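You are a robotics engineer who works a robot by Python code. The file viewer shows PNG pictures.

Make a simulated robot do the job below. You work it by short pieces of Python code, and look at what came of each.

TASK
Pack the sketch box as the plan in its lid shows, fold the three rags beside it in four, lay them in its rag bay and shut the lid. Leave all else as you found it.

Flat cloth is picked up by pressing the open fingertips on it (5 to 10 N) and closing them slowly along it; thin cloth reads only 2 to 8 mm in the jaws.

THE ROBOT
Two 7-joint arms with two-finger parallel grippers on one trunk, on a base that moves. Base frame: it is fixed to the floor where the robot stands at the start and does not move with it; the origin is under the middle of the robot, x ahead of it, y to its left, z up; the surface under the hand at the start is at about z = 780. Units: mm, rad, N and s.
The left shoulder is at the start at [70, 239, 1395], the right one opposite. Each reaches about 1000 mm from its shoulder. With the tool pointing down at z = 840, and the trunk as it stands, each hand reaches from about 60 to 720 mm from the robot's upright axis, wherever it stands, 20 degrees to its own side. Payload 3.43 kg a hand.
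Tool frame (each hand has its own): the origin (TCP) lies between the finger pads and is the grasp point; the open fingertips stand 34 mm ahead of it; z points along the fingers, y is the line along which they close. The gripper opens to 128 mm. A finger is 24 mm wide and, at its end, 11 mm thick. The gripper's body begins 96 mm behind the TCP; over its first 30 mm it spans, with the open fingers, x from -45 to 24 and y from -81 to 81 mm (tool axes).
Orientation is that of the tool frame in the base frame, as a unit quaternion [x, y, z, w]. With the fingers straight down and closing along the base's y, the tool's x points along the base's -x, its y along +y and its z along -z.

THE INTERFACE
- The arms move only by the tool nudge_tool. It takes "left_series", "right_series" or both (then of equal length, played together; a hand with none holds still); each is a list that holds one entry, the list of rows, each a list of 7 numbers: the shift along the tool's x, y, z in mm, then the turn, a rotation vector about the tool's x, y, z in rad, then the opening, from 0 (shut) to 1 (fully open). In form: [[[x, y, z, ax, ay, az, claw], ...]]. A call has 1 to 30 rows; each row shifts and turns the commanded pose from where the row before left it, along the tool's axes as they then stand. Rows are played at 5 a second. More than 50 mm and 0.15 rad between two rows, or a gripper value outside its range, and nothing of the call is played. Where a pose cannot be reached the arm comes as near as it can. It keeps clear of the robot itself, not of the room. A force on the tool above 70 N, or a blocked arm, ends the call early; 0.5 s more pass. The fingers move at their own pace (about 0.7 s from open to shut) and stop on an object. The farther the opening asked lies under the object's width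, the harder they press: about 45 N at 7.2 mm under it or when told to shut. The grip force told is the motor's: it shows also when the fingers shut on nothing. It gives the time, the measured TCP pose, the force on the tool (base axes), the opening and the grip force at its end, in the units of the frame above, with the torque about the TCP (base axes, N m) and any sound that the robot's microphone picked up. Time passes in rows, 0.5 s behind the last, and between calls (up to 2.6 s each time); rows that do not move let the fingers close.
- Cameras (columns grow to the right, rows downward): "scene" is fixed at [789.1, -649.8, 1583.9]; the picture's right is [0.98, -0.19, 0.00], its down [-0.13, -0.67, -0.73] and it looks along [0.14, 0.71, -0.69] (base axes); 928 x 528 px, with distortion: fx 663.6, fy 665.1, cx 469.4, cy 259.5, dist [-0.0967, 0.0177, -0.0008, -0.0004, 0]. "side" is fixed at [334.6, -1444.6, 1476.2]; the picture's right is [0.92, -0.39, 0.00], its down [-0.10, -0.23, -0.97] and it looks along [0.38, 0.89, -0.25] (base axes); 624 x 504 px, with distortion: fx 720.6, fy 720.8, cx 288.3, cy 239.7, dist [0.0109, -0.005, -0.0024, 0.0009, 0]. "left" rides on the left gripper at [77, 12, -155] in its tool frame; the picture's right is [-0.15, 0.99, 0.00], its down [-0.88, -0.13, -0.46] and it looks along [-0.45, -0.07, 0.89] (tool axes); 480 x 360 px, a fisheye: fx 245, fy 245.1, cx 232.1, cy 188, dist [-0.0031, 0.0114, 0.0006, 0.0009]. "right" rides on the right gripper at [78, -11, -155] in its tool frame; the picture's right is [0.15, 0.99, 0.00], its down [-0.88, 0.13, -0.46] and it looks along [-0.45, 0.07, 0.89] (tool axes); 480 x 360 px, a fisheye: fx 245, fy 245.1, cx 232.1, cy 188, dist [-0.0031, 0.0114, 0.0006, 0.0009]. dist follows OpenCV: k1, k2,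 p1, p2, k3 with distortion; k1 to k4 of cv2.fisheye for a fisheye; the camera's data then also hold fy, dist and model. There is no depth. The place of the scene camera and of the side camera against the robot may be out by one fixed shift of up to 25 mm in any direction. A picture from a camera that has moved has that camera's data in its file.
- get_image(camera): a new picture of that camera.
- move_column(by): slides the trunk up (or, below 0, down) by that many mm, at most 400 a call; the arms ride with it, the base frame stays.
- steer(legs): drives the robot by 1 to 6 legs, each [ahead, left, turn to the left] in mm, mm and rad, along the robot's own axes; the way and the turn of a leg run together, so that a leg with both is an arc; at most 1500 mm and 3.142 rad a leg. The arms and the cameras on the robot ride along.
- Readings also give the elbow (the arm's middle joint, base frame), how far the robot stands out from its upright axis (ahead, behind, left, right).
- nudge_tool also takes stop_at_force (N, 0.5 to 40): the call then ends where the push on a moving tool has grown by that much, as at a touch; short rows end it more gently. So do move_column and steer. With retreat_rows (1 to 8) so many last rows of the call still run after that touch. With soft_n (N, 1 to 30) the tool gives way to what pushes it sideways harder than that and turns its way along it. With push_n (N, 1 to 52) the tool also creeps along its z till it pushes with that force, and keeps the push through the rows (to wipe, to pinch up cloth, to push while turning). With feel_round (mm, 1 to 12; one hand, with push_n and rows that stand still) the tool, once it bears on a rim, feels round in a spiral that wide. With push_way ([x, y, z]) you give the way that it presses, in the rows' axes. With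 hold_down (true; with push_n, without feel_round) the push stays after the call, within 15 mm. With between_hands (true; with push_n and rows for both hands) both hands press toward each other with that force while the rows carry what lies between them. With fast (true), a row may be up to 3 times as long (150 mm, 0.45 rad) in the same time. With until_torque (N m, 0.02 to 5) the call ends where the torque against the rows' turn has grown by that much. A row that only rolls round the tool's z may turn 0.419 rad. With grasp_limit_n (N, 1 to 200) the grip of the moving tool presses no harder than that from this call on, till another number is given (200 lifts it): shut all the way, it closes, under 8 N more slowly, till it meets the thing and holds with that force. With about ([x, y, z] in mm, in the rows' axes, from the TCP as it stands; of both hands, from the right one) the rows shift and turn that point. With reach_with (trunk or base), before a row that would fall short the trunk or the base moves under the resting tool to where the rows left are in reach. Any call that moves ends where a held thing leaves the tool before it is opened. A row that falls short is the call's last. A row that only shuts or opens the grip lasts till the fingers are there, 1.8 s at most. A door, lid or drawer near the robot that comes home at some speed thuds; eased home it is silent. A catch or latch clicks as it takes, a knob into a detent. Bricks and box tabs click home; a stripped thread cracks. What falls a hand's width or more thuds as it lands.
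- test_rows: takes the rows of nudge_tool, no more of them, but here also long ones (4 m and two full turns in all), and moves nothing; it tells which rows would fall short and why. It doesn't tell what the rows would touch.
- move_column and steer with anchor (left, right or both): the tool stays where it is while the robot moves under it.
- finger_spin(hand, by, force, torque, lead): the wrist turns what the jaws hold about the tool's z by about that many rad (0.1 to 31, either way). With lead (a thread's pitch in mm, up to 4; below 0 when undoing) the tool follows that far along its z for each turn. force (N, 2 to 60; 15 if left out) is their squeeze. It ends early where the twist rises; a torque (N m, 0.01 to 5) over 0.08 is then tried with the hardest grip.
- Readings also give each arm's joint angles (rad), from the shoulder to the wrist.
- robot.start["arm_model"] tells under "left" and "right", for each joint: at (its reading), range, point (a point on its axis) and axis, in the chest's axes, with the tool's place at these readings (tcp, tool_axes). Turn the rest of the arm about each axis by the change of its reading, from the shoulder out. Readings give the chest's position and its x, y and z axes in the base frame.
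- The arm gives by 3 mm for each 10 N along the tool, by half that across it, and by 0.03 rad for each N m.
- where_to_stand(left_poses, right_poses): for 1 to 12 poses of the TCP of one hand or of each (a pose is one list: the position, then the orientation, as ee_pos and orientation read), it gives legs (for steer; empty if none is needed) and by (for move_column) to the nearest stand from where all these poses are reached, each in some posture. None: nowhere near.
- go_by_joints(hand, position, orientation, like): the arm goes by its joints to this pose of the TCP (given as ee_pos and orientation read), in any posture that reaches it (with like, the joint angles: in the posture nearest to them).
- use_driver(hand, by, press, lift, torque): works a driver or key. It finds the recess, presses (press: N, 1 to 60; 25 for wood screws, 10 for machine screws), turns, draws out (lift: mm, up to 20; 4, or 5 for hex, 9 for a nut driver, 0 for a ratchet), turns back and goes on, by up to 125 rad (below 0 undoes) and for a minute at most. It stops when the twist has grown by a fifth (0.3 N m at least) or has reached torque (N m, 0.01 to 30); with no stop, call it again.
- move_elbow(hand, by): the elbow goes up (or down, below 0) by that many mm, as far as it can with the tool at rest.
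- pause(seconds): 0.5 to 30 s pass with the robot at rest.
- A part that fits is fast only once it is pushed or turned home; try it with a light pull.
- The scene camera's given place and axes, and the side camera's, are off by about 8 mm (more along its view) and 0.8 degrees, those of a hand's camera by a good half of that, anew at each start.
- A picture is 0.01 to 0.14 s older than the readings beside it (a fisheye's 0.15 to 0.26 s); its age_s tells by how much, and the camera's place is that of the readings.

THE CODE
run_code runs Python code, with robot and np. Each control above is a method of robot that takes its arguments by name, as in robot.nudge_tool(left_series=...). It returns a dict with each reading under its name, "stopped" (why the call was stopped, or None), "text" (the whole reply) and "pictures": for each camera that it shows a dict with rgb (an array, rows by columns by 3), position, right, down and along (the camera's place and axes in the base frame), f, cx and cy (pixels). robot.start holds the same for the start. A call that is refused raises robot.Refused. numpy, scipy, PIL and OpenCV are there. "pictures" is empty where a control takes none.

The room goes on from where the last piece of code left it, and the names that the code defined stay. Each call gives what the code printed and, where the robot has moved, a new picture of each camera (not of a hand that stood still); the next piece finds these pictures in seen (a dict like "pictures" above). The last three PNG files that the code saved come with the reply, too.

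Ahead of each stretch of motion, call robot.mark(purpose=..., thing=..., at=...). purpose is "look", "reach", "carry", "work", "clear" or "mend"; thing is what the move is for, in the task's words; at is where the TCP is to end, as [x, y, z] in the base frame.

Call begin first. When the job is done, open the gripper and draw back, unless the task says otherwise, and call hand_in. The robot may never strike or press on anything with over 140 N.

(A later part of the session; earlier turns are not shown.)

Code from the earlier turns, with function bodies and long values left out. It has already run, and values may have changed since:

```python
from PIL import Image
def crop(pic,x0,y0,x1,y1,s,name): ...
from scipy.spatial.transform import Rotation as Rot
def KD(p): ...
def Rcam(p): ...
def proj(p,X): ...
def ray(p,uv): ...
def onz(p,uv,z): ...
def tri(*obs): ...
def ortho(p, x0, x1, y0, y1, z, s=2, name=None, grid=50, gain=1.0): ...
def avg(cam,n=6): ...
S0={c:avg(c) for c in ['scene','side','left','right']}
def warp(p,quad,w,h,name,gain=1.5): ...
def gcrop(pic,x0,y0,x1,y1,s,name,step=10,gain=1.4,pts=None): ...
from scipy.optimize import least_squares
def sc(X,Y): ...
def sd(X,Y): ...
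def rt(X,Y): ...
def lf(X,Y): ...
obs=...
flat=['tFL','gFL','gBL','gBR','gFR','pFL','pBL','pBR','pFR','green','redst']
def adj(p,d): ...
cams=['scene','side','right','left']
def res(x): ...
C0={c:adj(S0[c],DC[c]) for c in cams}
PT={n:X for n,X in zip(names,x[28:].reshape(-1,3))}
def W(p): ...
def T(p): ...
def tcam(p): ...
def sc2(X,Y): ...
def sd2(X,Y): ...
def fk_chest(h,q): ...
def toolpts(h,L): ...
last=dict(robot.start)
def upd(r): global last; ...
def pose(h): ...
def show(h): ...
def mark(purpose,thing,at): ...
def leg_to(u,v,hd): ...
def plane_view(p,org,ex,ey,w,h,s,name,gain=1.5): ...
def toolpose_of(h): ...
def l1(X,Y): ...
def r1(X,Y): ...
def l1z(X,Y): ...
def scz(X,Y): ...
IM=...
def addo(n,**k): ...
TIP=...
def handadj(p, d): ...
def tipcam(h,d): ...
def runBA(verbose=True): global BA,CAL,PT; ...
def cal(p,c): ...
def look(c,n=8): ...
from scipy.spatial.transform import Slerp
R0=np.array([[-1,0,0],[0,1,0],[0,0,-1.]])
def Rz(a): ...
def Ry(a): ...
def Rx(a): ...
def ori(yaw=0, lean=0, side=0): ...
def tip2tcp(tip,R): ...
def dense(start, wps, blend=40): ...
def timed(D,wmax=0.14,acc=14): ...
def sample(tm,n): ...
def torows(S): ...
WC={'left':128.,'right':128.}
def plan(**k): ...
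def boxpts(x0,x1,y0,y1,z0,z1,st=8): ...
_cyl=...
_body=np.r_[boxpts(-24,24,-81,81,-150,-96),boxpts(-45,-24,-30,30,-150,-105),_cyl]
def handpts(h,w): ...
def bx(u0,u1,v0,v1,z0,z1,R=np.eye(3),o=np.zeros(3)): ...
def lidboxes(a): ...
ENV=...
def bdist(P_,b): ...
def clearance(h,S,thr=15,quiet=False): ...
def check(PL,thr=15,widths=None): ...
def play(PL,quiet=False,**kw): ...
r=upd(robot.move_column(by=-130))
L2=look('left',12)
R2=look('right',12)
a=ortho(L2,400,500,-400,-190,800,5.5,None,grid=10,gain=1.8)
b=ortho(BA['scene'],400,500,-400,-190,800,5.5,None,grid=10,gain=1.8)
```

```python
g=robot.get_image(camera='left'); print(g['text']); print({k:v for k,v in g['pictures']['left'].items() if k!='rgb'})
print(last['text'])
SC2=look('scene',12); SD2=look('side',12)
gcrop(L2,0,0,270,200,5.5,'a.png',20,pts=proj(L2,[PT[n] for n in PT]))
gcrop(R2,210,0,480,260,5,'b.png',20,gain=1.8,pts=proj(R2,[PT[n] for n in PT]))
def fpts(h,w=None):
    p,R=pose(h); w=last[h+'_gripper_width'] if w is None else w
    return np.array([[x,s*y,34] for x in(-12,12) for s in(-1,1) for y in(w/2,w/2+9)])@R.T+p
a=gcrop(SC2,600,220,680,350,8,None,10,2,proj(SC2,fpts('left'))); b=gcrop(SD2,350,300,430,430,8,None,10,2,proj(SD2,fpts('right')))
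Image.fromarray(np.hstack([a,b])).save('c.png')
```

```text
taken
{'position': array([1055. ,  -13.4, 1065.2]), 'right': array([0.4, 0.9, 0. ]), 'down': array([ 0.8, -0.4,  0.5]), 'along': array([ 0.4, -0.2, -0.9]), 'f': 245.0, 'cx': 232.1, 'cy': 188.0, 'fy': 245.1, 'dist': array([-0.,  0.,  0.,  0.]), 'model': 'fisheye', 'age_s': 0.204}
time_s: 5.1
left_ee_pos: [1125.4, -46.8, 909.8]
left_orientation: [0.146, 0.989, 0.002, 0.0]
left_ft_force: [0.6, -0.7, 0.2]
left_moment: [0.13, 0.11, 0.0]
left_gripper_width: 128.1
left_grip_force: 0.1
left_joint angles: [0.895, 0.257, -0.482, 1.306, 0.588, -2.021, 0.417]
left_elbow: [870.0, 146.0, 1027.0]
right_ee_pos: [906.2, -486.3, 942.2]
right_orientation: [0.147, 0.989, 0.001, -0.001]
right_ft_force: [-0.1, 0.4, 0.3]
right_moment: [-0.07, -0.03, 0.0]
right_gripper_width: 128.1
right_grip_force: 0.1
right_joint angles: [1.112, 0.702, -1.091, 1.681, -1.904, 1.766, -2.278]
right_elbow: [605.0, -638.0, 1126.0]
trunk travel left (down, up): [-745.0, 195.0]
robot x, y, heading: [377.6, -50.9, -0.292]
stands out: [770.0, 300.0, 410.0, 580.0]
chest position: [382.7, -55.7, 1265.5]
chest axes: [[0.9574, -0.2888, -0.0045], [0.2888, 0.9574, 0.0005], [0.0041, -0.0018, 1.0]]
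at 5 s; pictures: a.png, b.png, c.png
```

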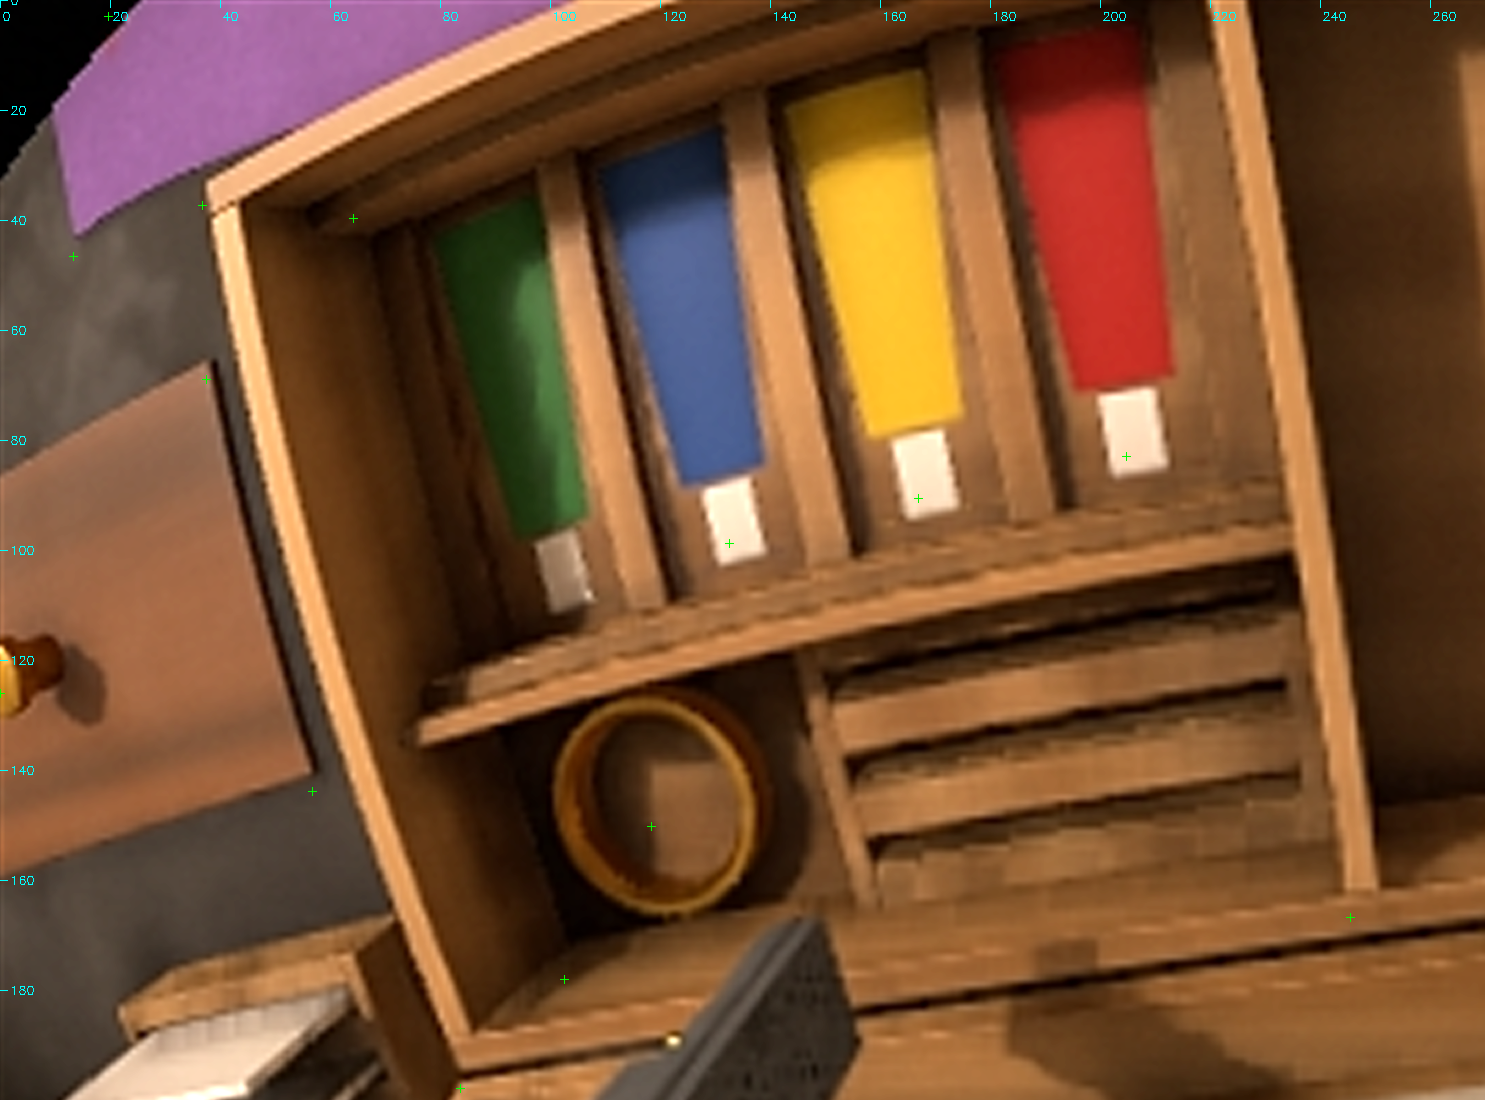

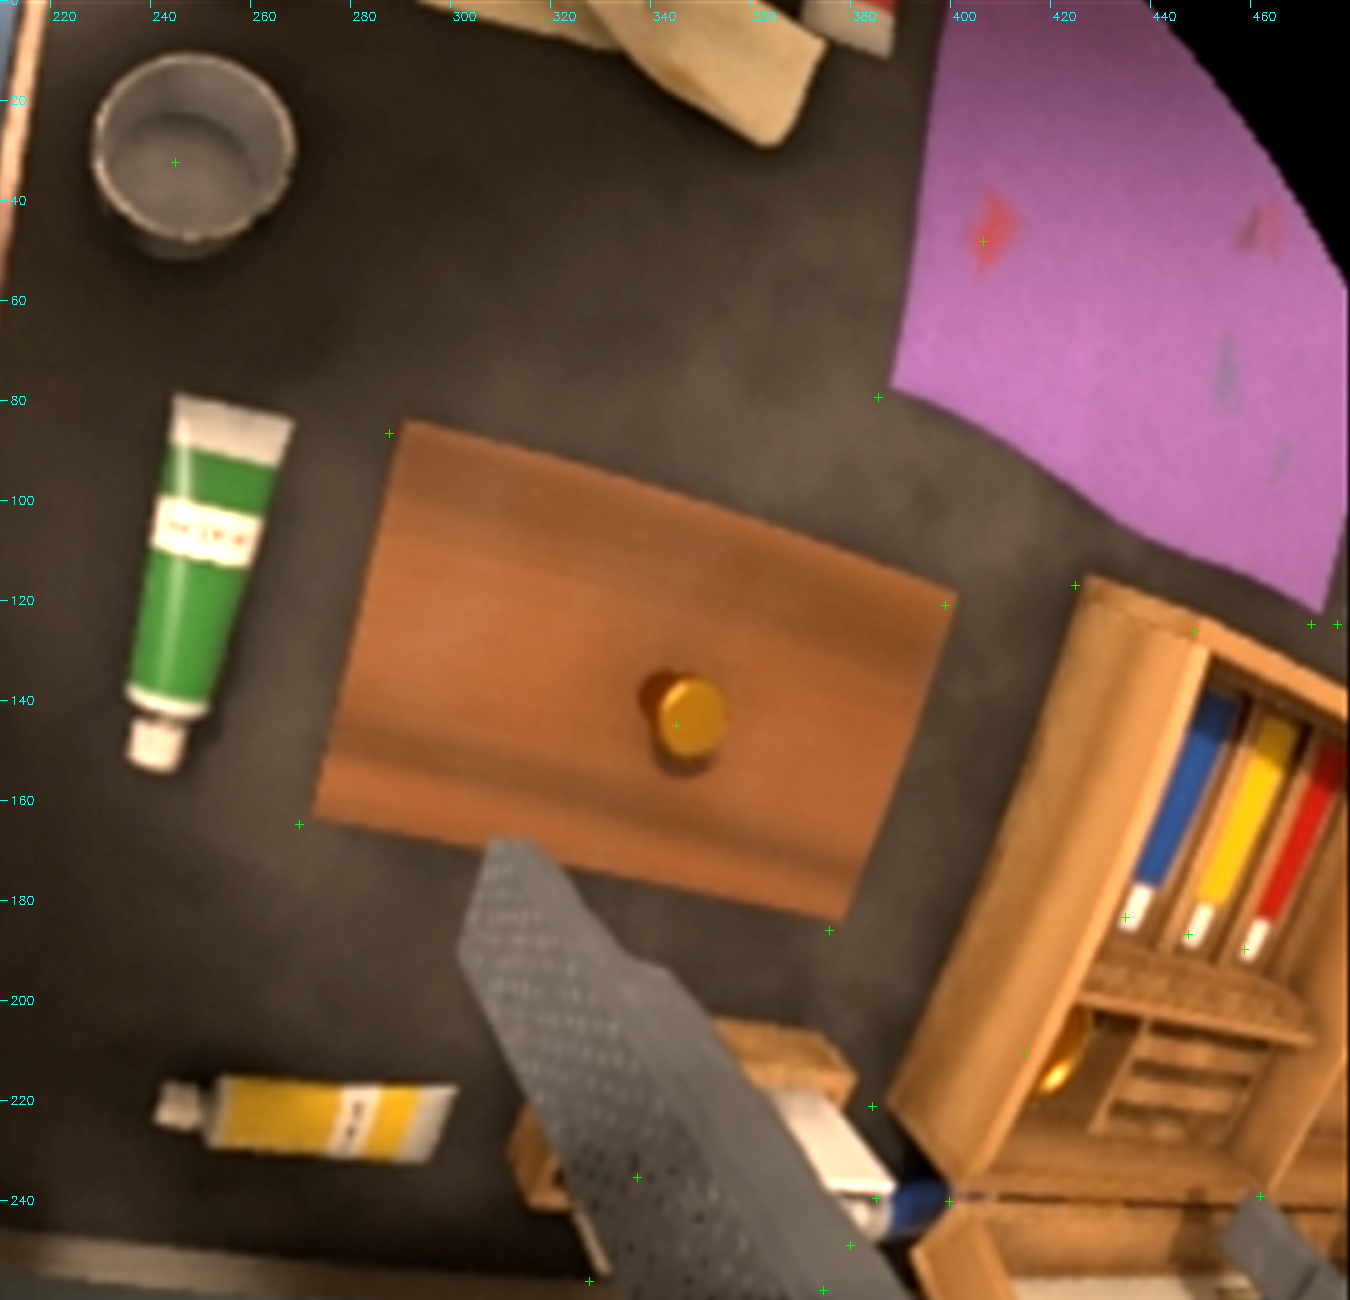

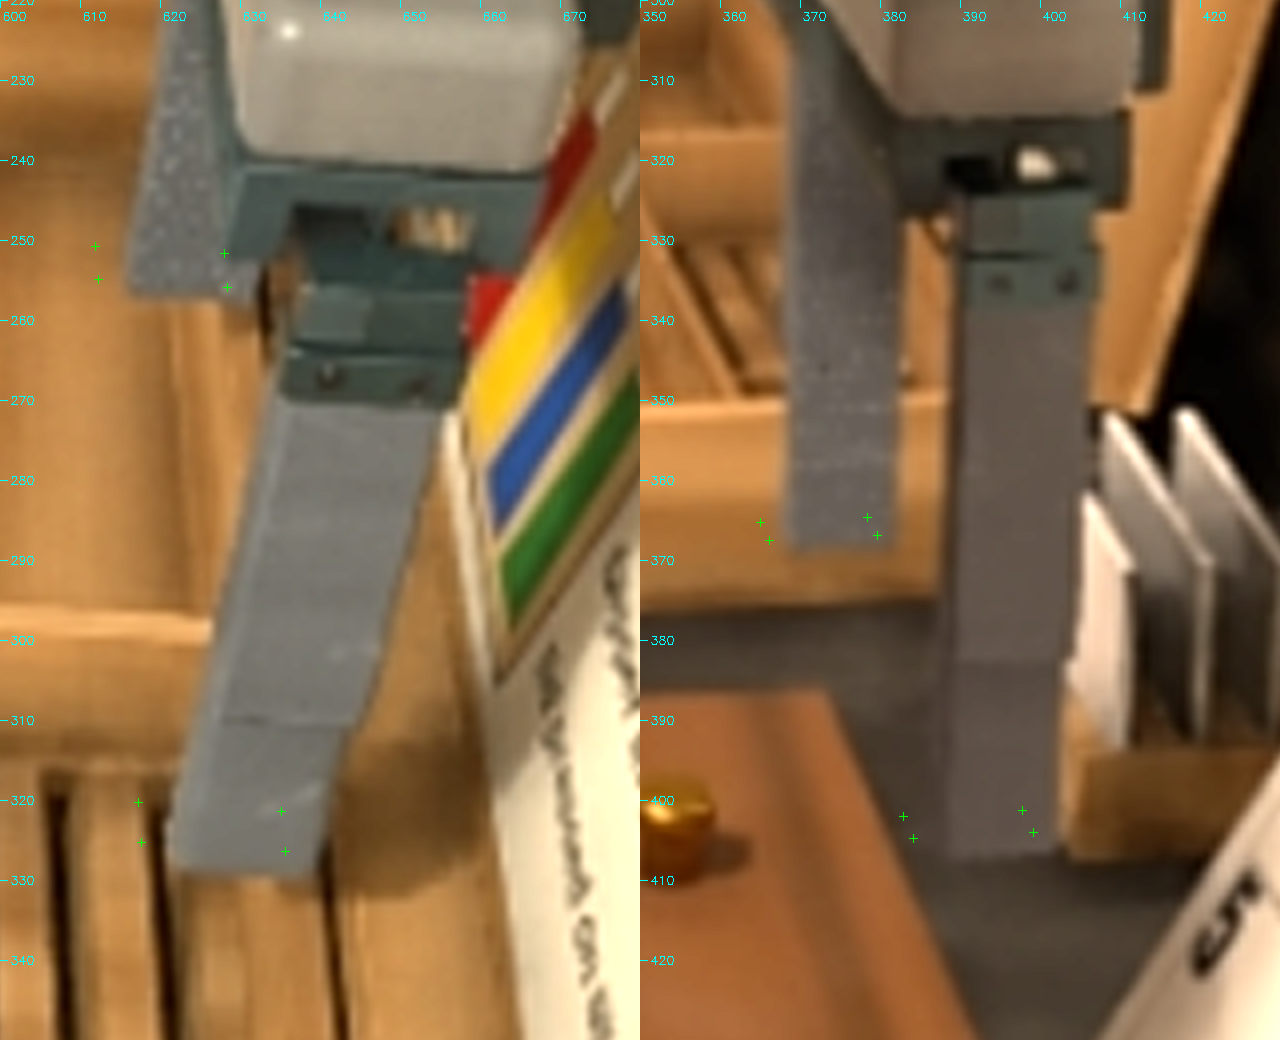

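```python
def l2(X,Y): return (X/5.5,Y/5.5)
def r2(X,Y): return (210+X/5,Y/5)
IM['L2']=('left',L2['raw']); IM['R2']=('right',R2['raw'])
addo('pBR',L2=l2(76,238),R2=r2(890,386)); addo('pBL',R2=r2(1322,613)); addo('redst',R2=r2(995,230))
addo('cFL',L2=l2(211,359),R2=r2(960,594)); addo('cBL',L2=l2(313,772),R2=r2(841,920)); addo('cFR',R2=r2(404,418)); addo('cBR',R2=r2(313,816))
addo('bFRb',R2=r2(1087,574)); addo('bFRt',L2=l2(206,182)); addo('bBRb',R2=r2(888,1103))
addo('capR',L2=l2(1133,431),R2=r2(1255,940)); addo('capY',L2=l2(925,474),R2=r2(1199,925)); addo('capB',L2=l2(734,520),R2=r2(1136,907))
addo('knob',R2=r2(692,716)); addo('divB',L2=l2(1362,890)); addo('cup',R2=r2(194,147)); addo('ring',L2=l2(655,806)); addo('p1L',R2=r2(891,1186))
obs['bBRt'].pop('R1'); obs['bBRb'].pop('side')
tp0={h:S0[h]['tool'] for h in('left','right')}; tp2={h:toolpose_of(h) for h in('left','right')}
# control points: camera, tool pose, x sign, +1 far finger inner edge / -1 near finger outer edge, pixel
CP=[('scene',tp2['left'],1,1,(616,256.9)),('side',tp2['right'],1,1,(368.4,368.6)),('side',tp2['right'],-1,1,(382.2,368.2)),
('scene',tp0['right'],1,1,(223.9,358.2)),('scene',tp0['right'],-1,1,(247.1,356.1)),('scene',tp0['left'],1,-1,(858/2.8,480/2.8)),('scene',tp0['left'],-1,-1,(905/2.8,477/2.8)),
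('scene',tp0['right'],1,-1,(599/2.8,1359/2.8)),('scene',tp0['right'],-1,-1,(675/2.8,1350/2.8)),('side',tp0['right'],1,1,(170,90+965/5)),('side',tp0['right'],-1,1,(911/5,90+958/5)),
('side',tp0['right'],1,-1,(946/5,90+1082/5)),('side',tp0['right'],-1,-1,(1018/5,90+1075/5)),('scene',tp2['left'],1,-1,(622,329)),('scene',tp2['left'],-1,-1,(639.7,329.6)),('side',tp2['right'],1,-1,(388.2,407)),('side',tp2['right'],-1,-1,(402.5,406.3))]
SIG={'L1':[6,6,3,.004,.004,.004],'R1':[6,6,3,.004,.004,.004],'L2':[.7,.7,2,.0015,.0015,.0015],'R2':[.7,.7,2,.0015,.0015,.0015]}
def runBA(verbose=True):
    global CAL,PT,BA
    names=list(obs); ims=list(IM)
    X0=np.array([tri(*[(IM[c][1],uv) for c,uv in obs[n].items()])[0] for n in names])
    hims=[k for k in ims if IM[k][0] in('left','right')]
    n0=35+6*len(hims); sg=np.array([SIG.get(k,[.6,.6,.6,.0015,.0015,.0015]) for k in hims])
    def odo(X,od): return np.r_[od[0]-od[2]*X[1],od[1]+od[2]*X[0],0]
    def cams_(x):
        d=x[:24].reshape(4,6); sh=x[24:27]; od=x[30:33]; e=x[35:n0].reshape(-1,6); C={}
        for k in ims:
            c,p=IM[k]; i=cams.index(c)
            if i<2: C[k]=adj(p,d[i]+np.r_[sh,0,0,0])
            else:
                q=adj(handadj(p,d[i]),e[hims.index(k)])
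                if k in('left','right'): q=adj(q,np.r_[odo(q['position'],od),0,0,od[2]])
                C[k]=q
        return C
    def cpres(x,C):
        r=[]
        for c,tp,sx,sy,uv in CP:
            X=tp[0]+tp[1]@np.array([12*sx,64 if sy>0 else -64-x[33],x[29] if sy>0 else x[34]])
            if tp is tp0['left'] or tp is tp0['right']: X=X+odo(X,x[30:33])
            r.append(proj(C[c],X)[0]-uv)
        return np.array(r)
    def res(x):
        d=x[:24].reshape(4,6); zt=x[27]; X=x[n0:].reshape(-1,3); r=[]; C=cams_(x)
        for k in ims:
            idx=[i for i,n in enumerate(names) if k in obs[n]]
            if idx: r+=list(((proj(C[k],X[idx])-np.array([obs[names[i]][k] for i in idx]))/0.4).ravel())
        r+=[(X[i,2]-zt)/0.7 for i,n in enumerate(names) if n in flat]
        for i in range(4):
            k=1 if i<2 else 0.55
            r+=list(d[i,:3]/(5*k))+list(d[i,3:]/(0.008*k))
        hw,tz=x[28:30]
        for h in('left','right'):
            r+=list(((proj(tipcam(h,d[cams.index(h)]),[[hw,-64,tz],[-hw,-64,tz],[hw,64,tz],[-hw,64,tz]])-TIP[h])/0.4).ravel())
        r+=list(cpres(x,C).ravel()/0.7)
        r+=[(hw-11.5)/1,(tz-34)/0.5,(x[33]-10)/3,(x[34]-34)/1]+list(x[24:27]/14)+[(zt-781)/5]+list(x[30:33]/[2,2,0.002])+list((x[35:n0].reshape(-1,6)/sg).ravel())
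        return np.array(r)
    so=least_squares(res,np.r_[np.zeros(27),781,11.5,34,0,0,0,10,34,np.zeros(n0-35),X0.ravel()],x_scale='jac',loss='soft_l1',f_scale=2)
    x=so.x; d=x[:24].reshape(4,6)
    CAL={c:d[i]+(np.r_[x[24:27],0,0,0] if i<2 else 0) for i,c in enumerate(cams)}
    PT={n:T(X) for n,X in zip(names,x[n0:].reshape(-1,3))}; BA={k:tcam(v) for k,v in cams_(x).items()}
    print(so.cost,len(so.fun)); print(np.c_[d[:,:3],np.degrees(d[:,3:])*10],x[24:32],x[32]*1000,x[33:35])
    e=x[35:n0].reshape(-1,6); print(hims); print(np.c_[e[:,:3],e[:,3:]*1000]); print(cpres(x,cams_(x)).T)
    if verbose:
        for n in names: print(n,PT[n],max(round(float(np.linalg.norm(proj(BA[k],PT[n])[0]-uv)),1) for k,uv in obs[n].items()))
runBA()
a=ortho(BA['L2'],400,500,-400,-190,800,5.5,None,grid=10,gain=1.8); b=ortho(BA['scene'],400,500,-400,-190,800,5.5,None,grid=10,gain=1.8)
Image.fromarray(np.hstack([a,b])).save('b.png')
```

```text
50.3967642590508 420
[[-1.8  1.4 -1.3 -3.5  7.9  1.2]
 [ 2.2 -0.2 -1.1 -2.3  4.2  4.5]
 [ 0.8 -0.6  1.3 -0.4 -1.4 -3.7]
 [ 5.3 -0.5  1.9 -2.5 -1.6  0.1]] [  3.6  10.  -25.5 780.2  11.1  33.9   1.   -0.1] -0.00015731039992539453 [10.6 34. ]
['left', 'right', 'L1', 'R1', 'L2', 'R2']
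[[ 0.1  0.1  0.5 -0.8 -0.9 -0.3]
 [-0.1  0.   0.2 -0.1 -0.1  0.4]
 [-3.1  3.1  0.1  1.4  0.6  2.2]
 [-3.9  4.2  0.  -0.1  0.6  2.4]
 [-0.1 -0.1  0.5 -0.2  0.2 -0. ]
 [-0.3  0.1 -0.4 -0.1  0.2 -0.5]]
[[-0.1  0.5  0.2 -0.7  0.3 -0.   0.2 -0.5  0.4 -0.4  0.3  0.3 -0.  -0.3 -0.1 -0.8  0.1]
 [ 0.   0.2 -0.1  0.7 -0.8  0.4 -0.8  0.6 -0.5 -0.7 -0.9  0.4 -0.2 -0.3  0.3  0.  -0.1]]
tFL [  0.4   2.7 779.7] 0.3
gFL [ 19.6  -3.6 780.5] 0.3
gBL [254.7  -7.6 780.3] 0.5
gBR [ 251.  -240.9  779.9] 0.3
gFR [  15.5 -235.8  780.4] 0.5
pFL [  20.2 -254.   780.5] 0.4
pBL [ 256.  -258.7  780.1] 0.5
pBR [ 252.2 -493.2  780. ] 0.3
pFR [  17.  -487.4  780.1] 0.3
green [ 105.9 -123.4  780.3] 0.1
redst [ 193.1 -467.2  780. ] 0.5
cFL [ 304.3 -449.9  782.1] 0.5
cBL [ 415.9 -451.8  782.2] 0.4
cFR [ 301.5 -634.2  781.9] 0.3
bFRb [ 282.6 -395.7  780.2] 0.5
bFLt [281.8  -3.5 833.9] 0.2
bFRt [ 282.9 -394.6  835.3] 1.0
bBRt [ 481.8 -392.9  835.1] 0.2
bBRb [ 481.  -397.2  783.8] 0.3
cBR [ 412.7 -635.5  781. ] 0.5
capR [ 386.5 -226.2  785.7] 0.2
capY [ 386.8 -270.2  785.5] 0.2
capB [ 386.7 -313.9  785.2] 0.1
knob [ 358.5 -543.1  802. ] 0.6
divF [ 290.1 -193.9  833.3] 0.6
divB [ 473.  -194.3  835. ] 0.6
p1L [ 470.6 -446.1  852.4] 0.5
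p2L [ 489.3 -445.4  851.9] 0.2
p3L [ 508.2 -445.7  852. ] 0.1
p1R [ 470.4 -534.   851.3] 0.3
p3R [ 508.1 -533.8  851.8] 0.1
cup [ 252.5 -700.3  836.7] 0.2
ring [ 443.3 -345.6  794.9] 0.2
at 5 s; pictures: b.png
```

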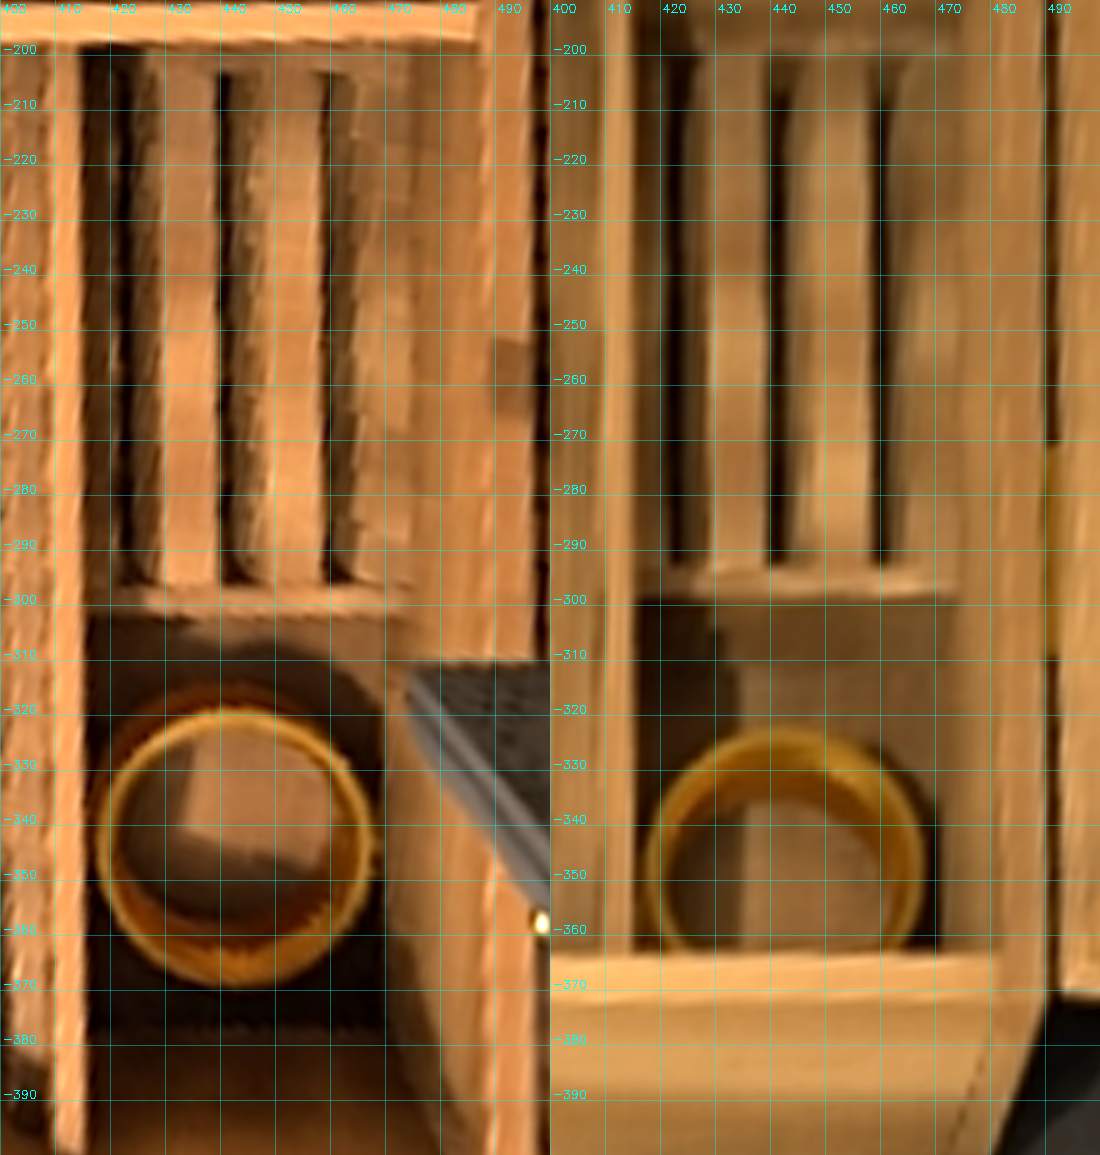

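```python
def lidboxes(a):
    R=Ry(a); o=np.array([483,0,835.5])
    return {'lidtop':bx(-201,-1,-394,-3,24,30,R,o),'lidF':bx(-201,-193,-394,-3,0,30,R,o),'lidB':bx(-9,-1,-394,-3,0,30,R,o),'lidR':bx(-201,-1,-394,-386,0,30,R,o),'lidL':bx(-201,-1,-11,-3,0,30,R,o),'tab':bx(-210,-201,-222,-172,8,22,R,o)}
ENV={'table':bx(0,572,-2000,3,700,780),'wallB':bx(573,900,-2000,500,0,2500),'wallL':bx(-2000,900,20,300,0,2500),'handle':bx(-260,-60,-35,30,990,1060),
 'boxF':bx(282,290,-394,-3,780,835.5),'boxB':bx(474,482,-394,-3,780,835.5),'boxR':bx(282,482,-394,-386,780,835.5),'boxL':bx(282,482,-11,-3,780,835.5),'div':bx(282,482,-197.5,-191,780,835.5),'div2':bx(406,412,-394,-197,780,824),'floor':bx(282,482,-394,-3,780,785.5),
 'rack':bx(456,522,-545,-437,780,807),'p1':bx(469,472,-534,-446,780,852),'p2':bx(488,491,-534,-446,780,852),'p3':bx(506.7,509.7,-534,-446,780,852),
 'cup':bx(231,274,-722,-679,780,838),'card':bx(0,340,-1200,-753,-6,6,Ry(-52),np.array([360,0,780.]))}
ENV.update(lidboxes(104.5))
def still(PL,n=1):
    return {h:S+[S[-1]]*n for h,S in PL.items()}
def grip(h,w,n=1,**kw):
    r=upd(robot.nudge_tool(**{h+'_series':[[[0,0,0,0,0,0,float(w)/128]]*n]},**kw)); WC[h]=w
    extra=[l for l in r['text'].split('\n') if not any(l.startswith(s) for s in('time_s','left_','right_','trunk travel','robot x','stands out','chest '))]
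    if r['stopped'] or extra: print('STOP:',r['stopped'],extra)
    show(h); return r
RP=ori(0.15,15)
g1=tip2tcp([472,-490,839.5],RP)
PL=plan(left=[(g1+[0,0,42],RP,104,40,25),(g1,RP,104,14)])
check(PL)
```

```text
left 11 rows; near: {('fing', 'lidR'): (13.0, 7.5), ('fing', 'p1'): (8.0, 11.0), ('fing', 'p2'): (9.0, 10.5)}
every row is in reach
at 5 s; pictures: scene, side
```

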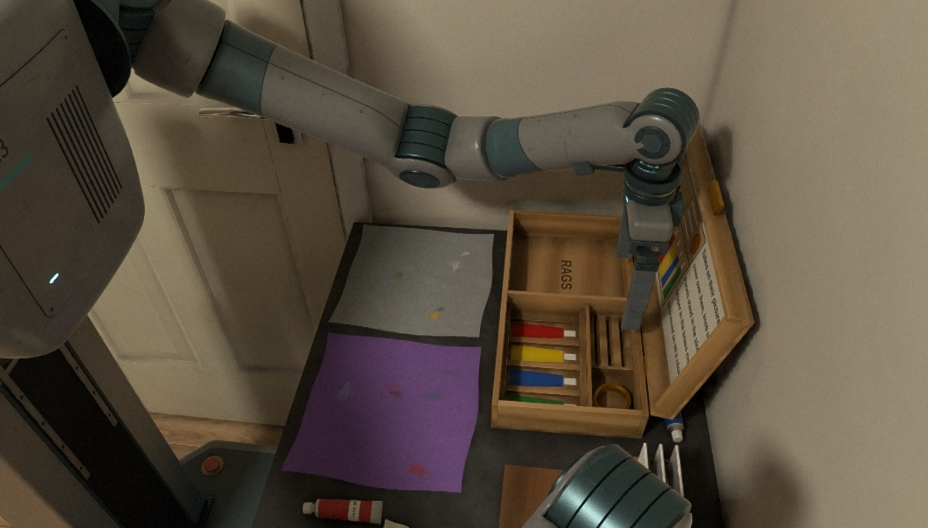

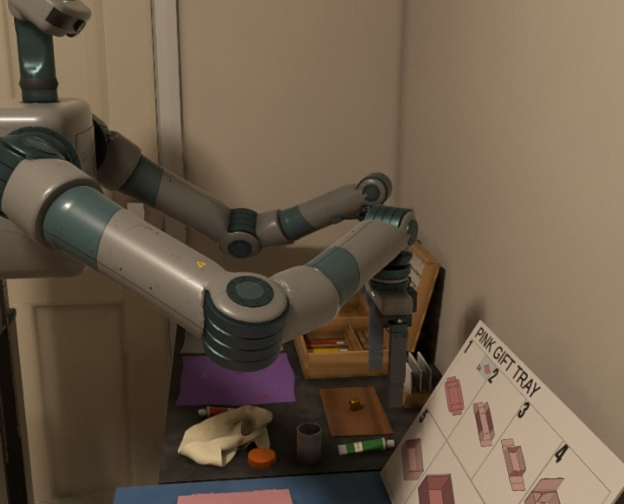

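```python
PL=plan(left=[(g1+[-10,0,45],RP,104,40,25),(g1,RP,104,12)])
mark('reach','panel',g1)
r=play(still(PL,1))
L3=look('left',8)
gcrop(L3,110,90,350,260,6,'a.png',20,pts=proj(L3,[PT[n] for n in('p1L','p1R','p2L','p3L','p3R')]))
```

```text
STOP: None ["left joints allow a turn about the tool's z of: [4.189, -2.094]"]
  err [-0.3 -0.3 -0.1] [ 0.1  0.  -0.1] left tcp [ 462.9 -490.3  872.2] z [0.258, 0.001, -0.966] y [-0.001, 1.0, 0.0] w 105.5 gf 0.0 F [ 1.2  0.5 -0.9] elbow [ 173.7 -244.8 1032. ] q [0.95, -0.05, -0.91, 1.21, 0.5, -1.68, 0.86]
at 9 s; pictures: scene, left, side, a.png
```

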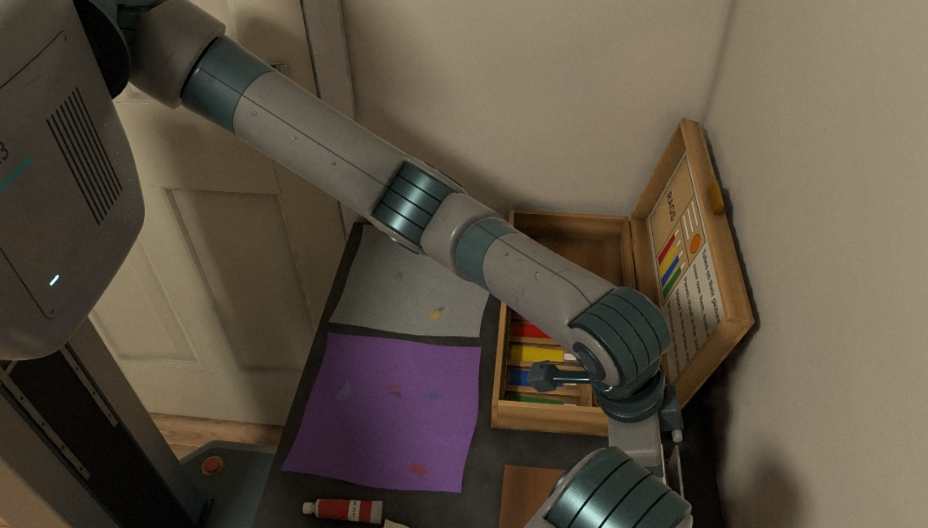

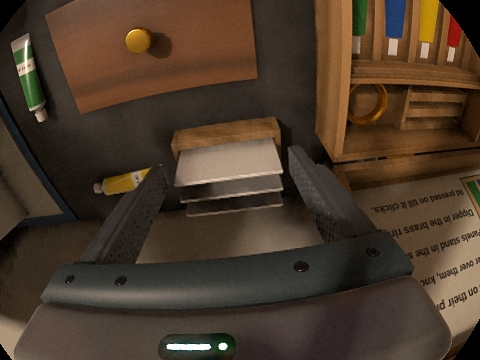

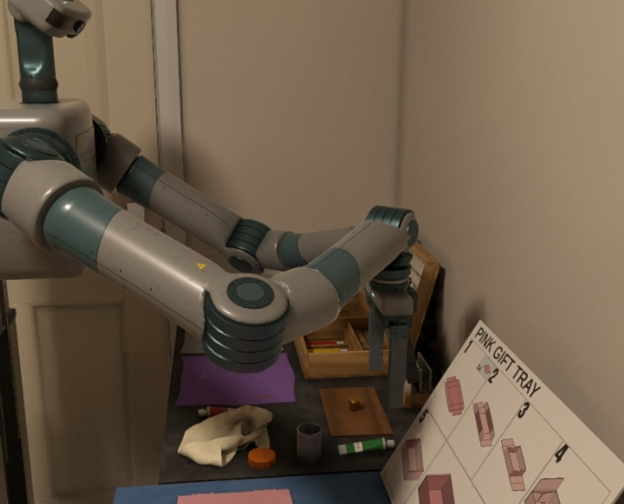

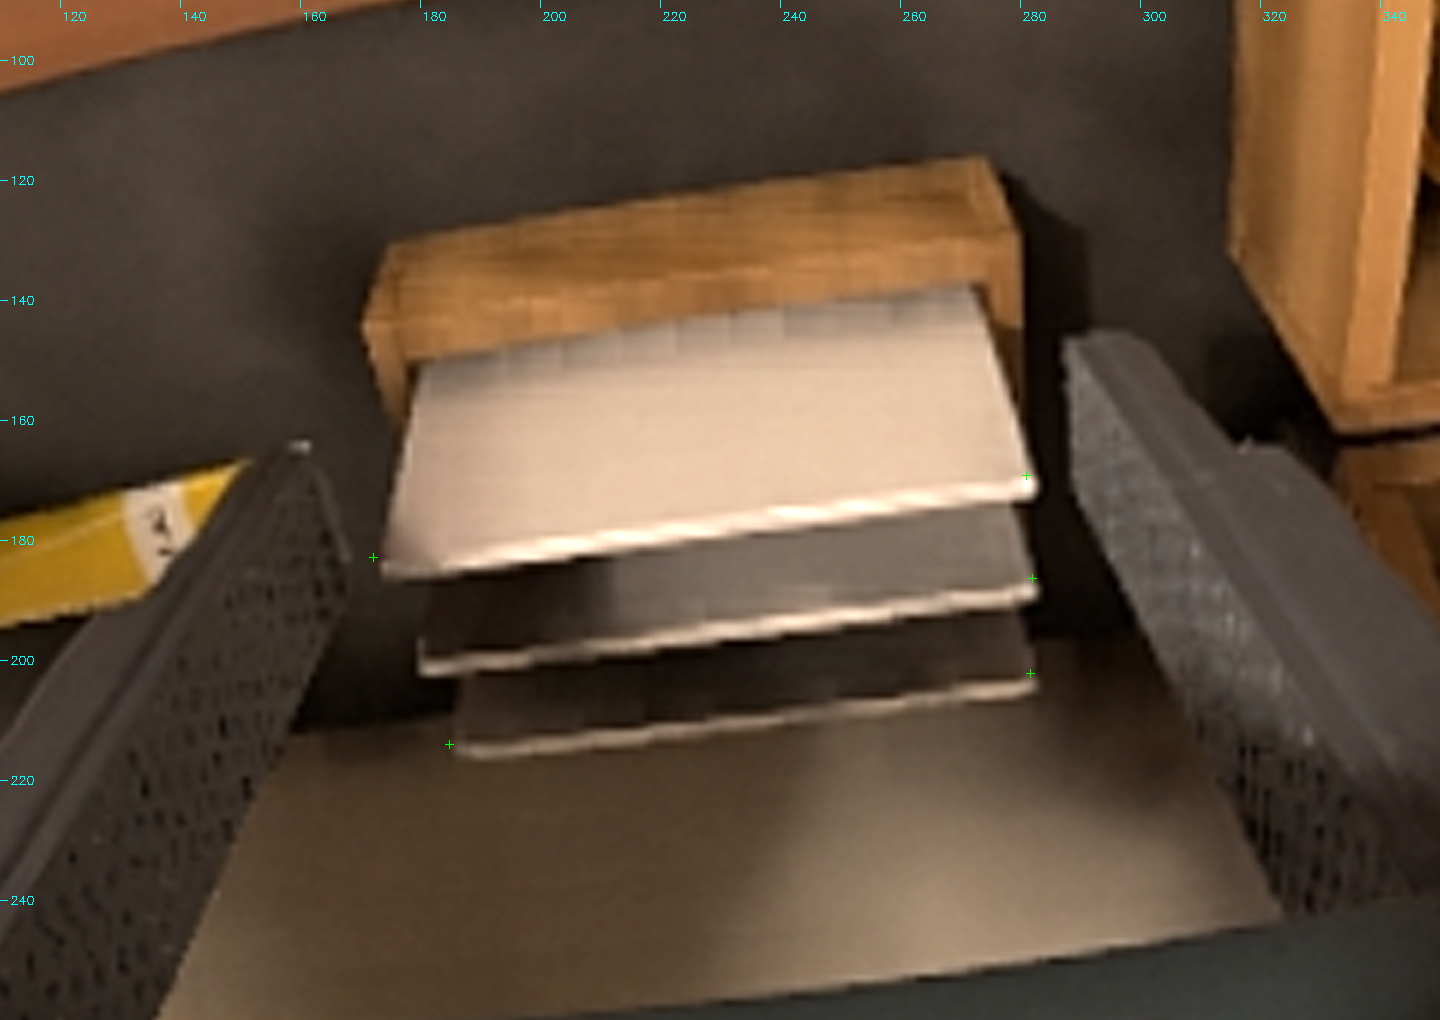

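```python
def l3(X,Y): return (110+X/6,90+Y/6)
for n,uv in (('p1L',l3(1035,489)),('p1R',l3(383,571)),('p3L',l3(1037,686)),('p3R',l3(455,752))):
    print(n,tri((L3,uv),(BA['scene'],obs[n]['scene']),(BA['side'],obs[n]['side'])))
r=grip('left',0,1,grasp_limit_n=18)
ENV.pop('p1')
pg,Rg=pose('left')
# hover: panel's lower edge about 8 mm over the slot block
s3=pg+[462-471.3,-248.7+489.7,0]
PL=plan(left=[(pg+[0,0,50],RP,0,16,14),(pg+[-14,25,75],RP,0,25,20),(s3+[-5,-25,75],RP,0,35,20),(s3+[0,0,55],RP,0,20,14),(s3+[0,0,32],RP,0,12)])
check(PL,widths=88)
```

```text
p1L (array([ 470.9, -445.7,  852.8]), [array([-0.9, -1.7]), array([ 0.6, -0.3]), array([ 0.1, -0.3])])
p1R (array([ 470.8, -533.4,  851.5]), [array([-0.9, -1.8]), array([ 0.3, -0.5]), array([ 0.5, -0.3])])
p3L (array([ 508.7, -445.5,  852.4]), [array([-0.8, -1.5]), array([ 0.5, -0.3]), array([ 0.2, -0.4])])
p3R (array([ 508.5, -533.4,  851.9]), [array([-0.5, -1. ]), array([ 0.3, -0.3]), array([ 0.2, -0.2])])
STOP: None ["left joints allow a turn about the tool's z of: [4.189, -2.094]"]
left tcp [ 462.2 -490.3  872.2] z [0.256, 0.005, -0.967] y [-0.004, 1.0, 0.004] w 88.3 gf 12.5 F [ 1.1 -0.3 -0.4] elbow [ 173.7 -244.8 1033. ] q [0.95, -0.05, -0.91, 1.2, 0.5, -1.69, 0.86]
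left 14 rows; near: {('fing', 'p2'): (5.3, 0.5)}
every row is in reach
at 10 s; pictures: scene, left, side
```

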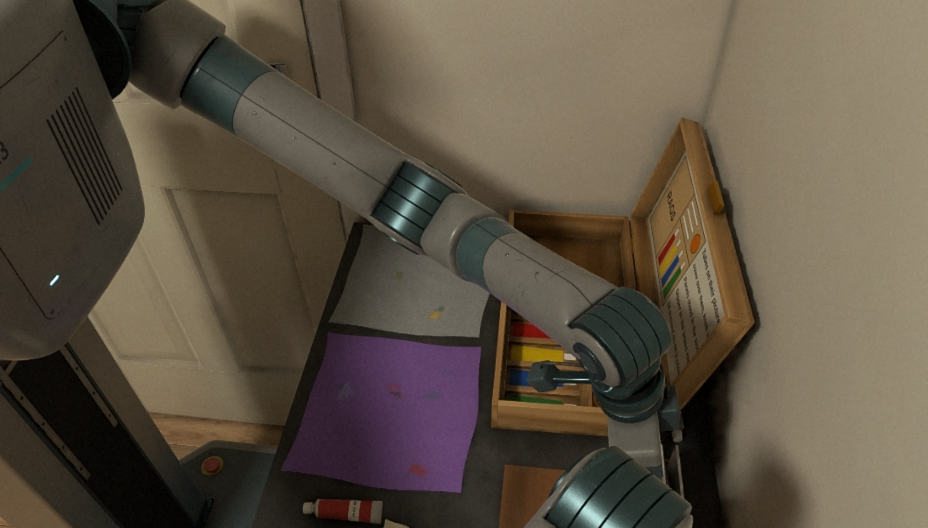

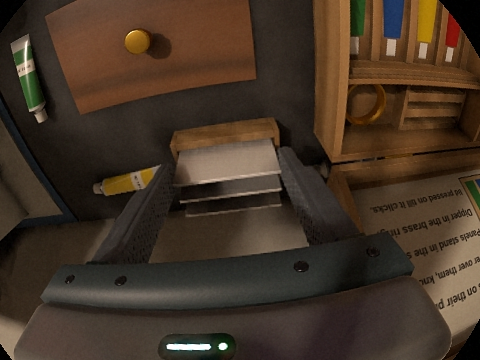

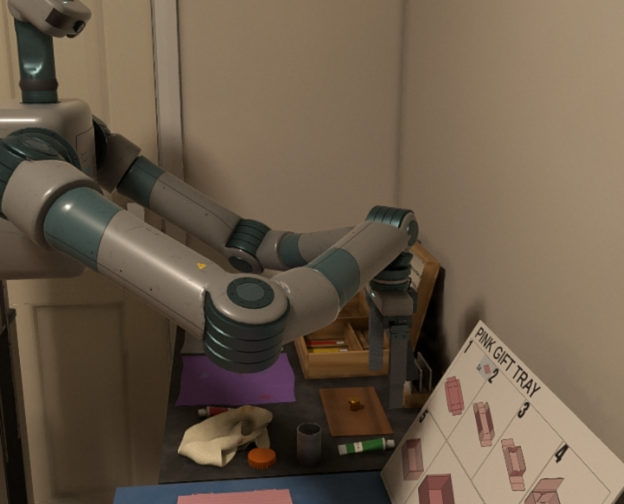

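```python
def extras(r): return [l for l in r['text'].split('\n') if not any(l.startswith(s) for s in('time_s','left_','right_','trunk travel','robot x','stands out','chest ','left joints allow','right joints allow'))]
def play(PL,quiet=False,**kw):
    rows={h:torows(S) for h,S in PL.items()}; n=len(next(iter(rows.values()))); nc=int(np.ceil(n/30)); cs=int(np.ceil(n/nc))
    for i in range(0,n,cs):
        r=upd(robot.nudge_tool(**{h+'_series':[rw[i:i+cs]] for h,rw in rows.items()},**kw))
        for h in rows: WC[h]=rows[h][min(i+cs,n)-1][6]*128
        if r['stopped'] or extras(r): print('STOP:',r['stopped'],extras(r))
        if r['stopped']: break
    if not quiet:
        for h,S in PL.items():
            p,R=pose(h); print('  err',p-S[-1][0],np.degrees(Rot.from_matrix(R@S[-1][1].T).as_rotvec()),end=' '); show(h)
    return r
def grip(h,w,n=1,**kw):
    hs=[h] if isinstance(h,str) else h
    r=upd(robot.nudge_tool(**{k+'_series':[[[0,0,0,0,0,0,float(w)/128]]*n] for k in hs},**kw))
    if r['stopped'] or extras(r): print('STOP:',r['stopped'],extras(r))
    for k in hs: WC[k]=w; show(k)
    return r
mark('carry','panel',s3+[0,0,3])
r=play(still(PL,1))
L4=look('left',8); SC=look('scene',10)
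slots=[[u,v,803] for u in(424.3,443.1,462) for v in(-202.5,-295)]
gcrop(L4,130,80,330,230,6,'a.png',20,pts=proj(L4,slots))
gcrop(SC,570,250,680,390,9,'b.png',10,pts=proj(SC,slots))
```

```text
STOP: None ['the left forearm leant on something, up to 18 N']
  err [ 0.8 -2.8 -0. ] [-0.3 -0.1 -0.1] left tcp [ 453.7 -252.1  904.2] z [0.261, -0.005, -0.965] y [-0.001, 1.0, -0.005] w 88.2 gf 17.4 F [ 1.5 -0.4 -0.3] elbow [ 139.6  -40.9 1032. ] q [0.89, 0.43, -0.8, 1.58, 0.73, -1.74, 0.73]
at 13 s; pictures: scene, left, side, a.png, b.png
```

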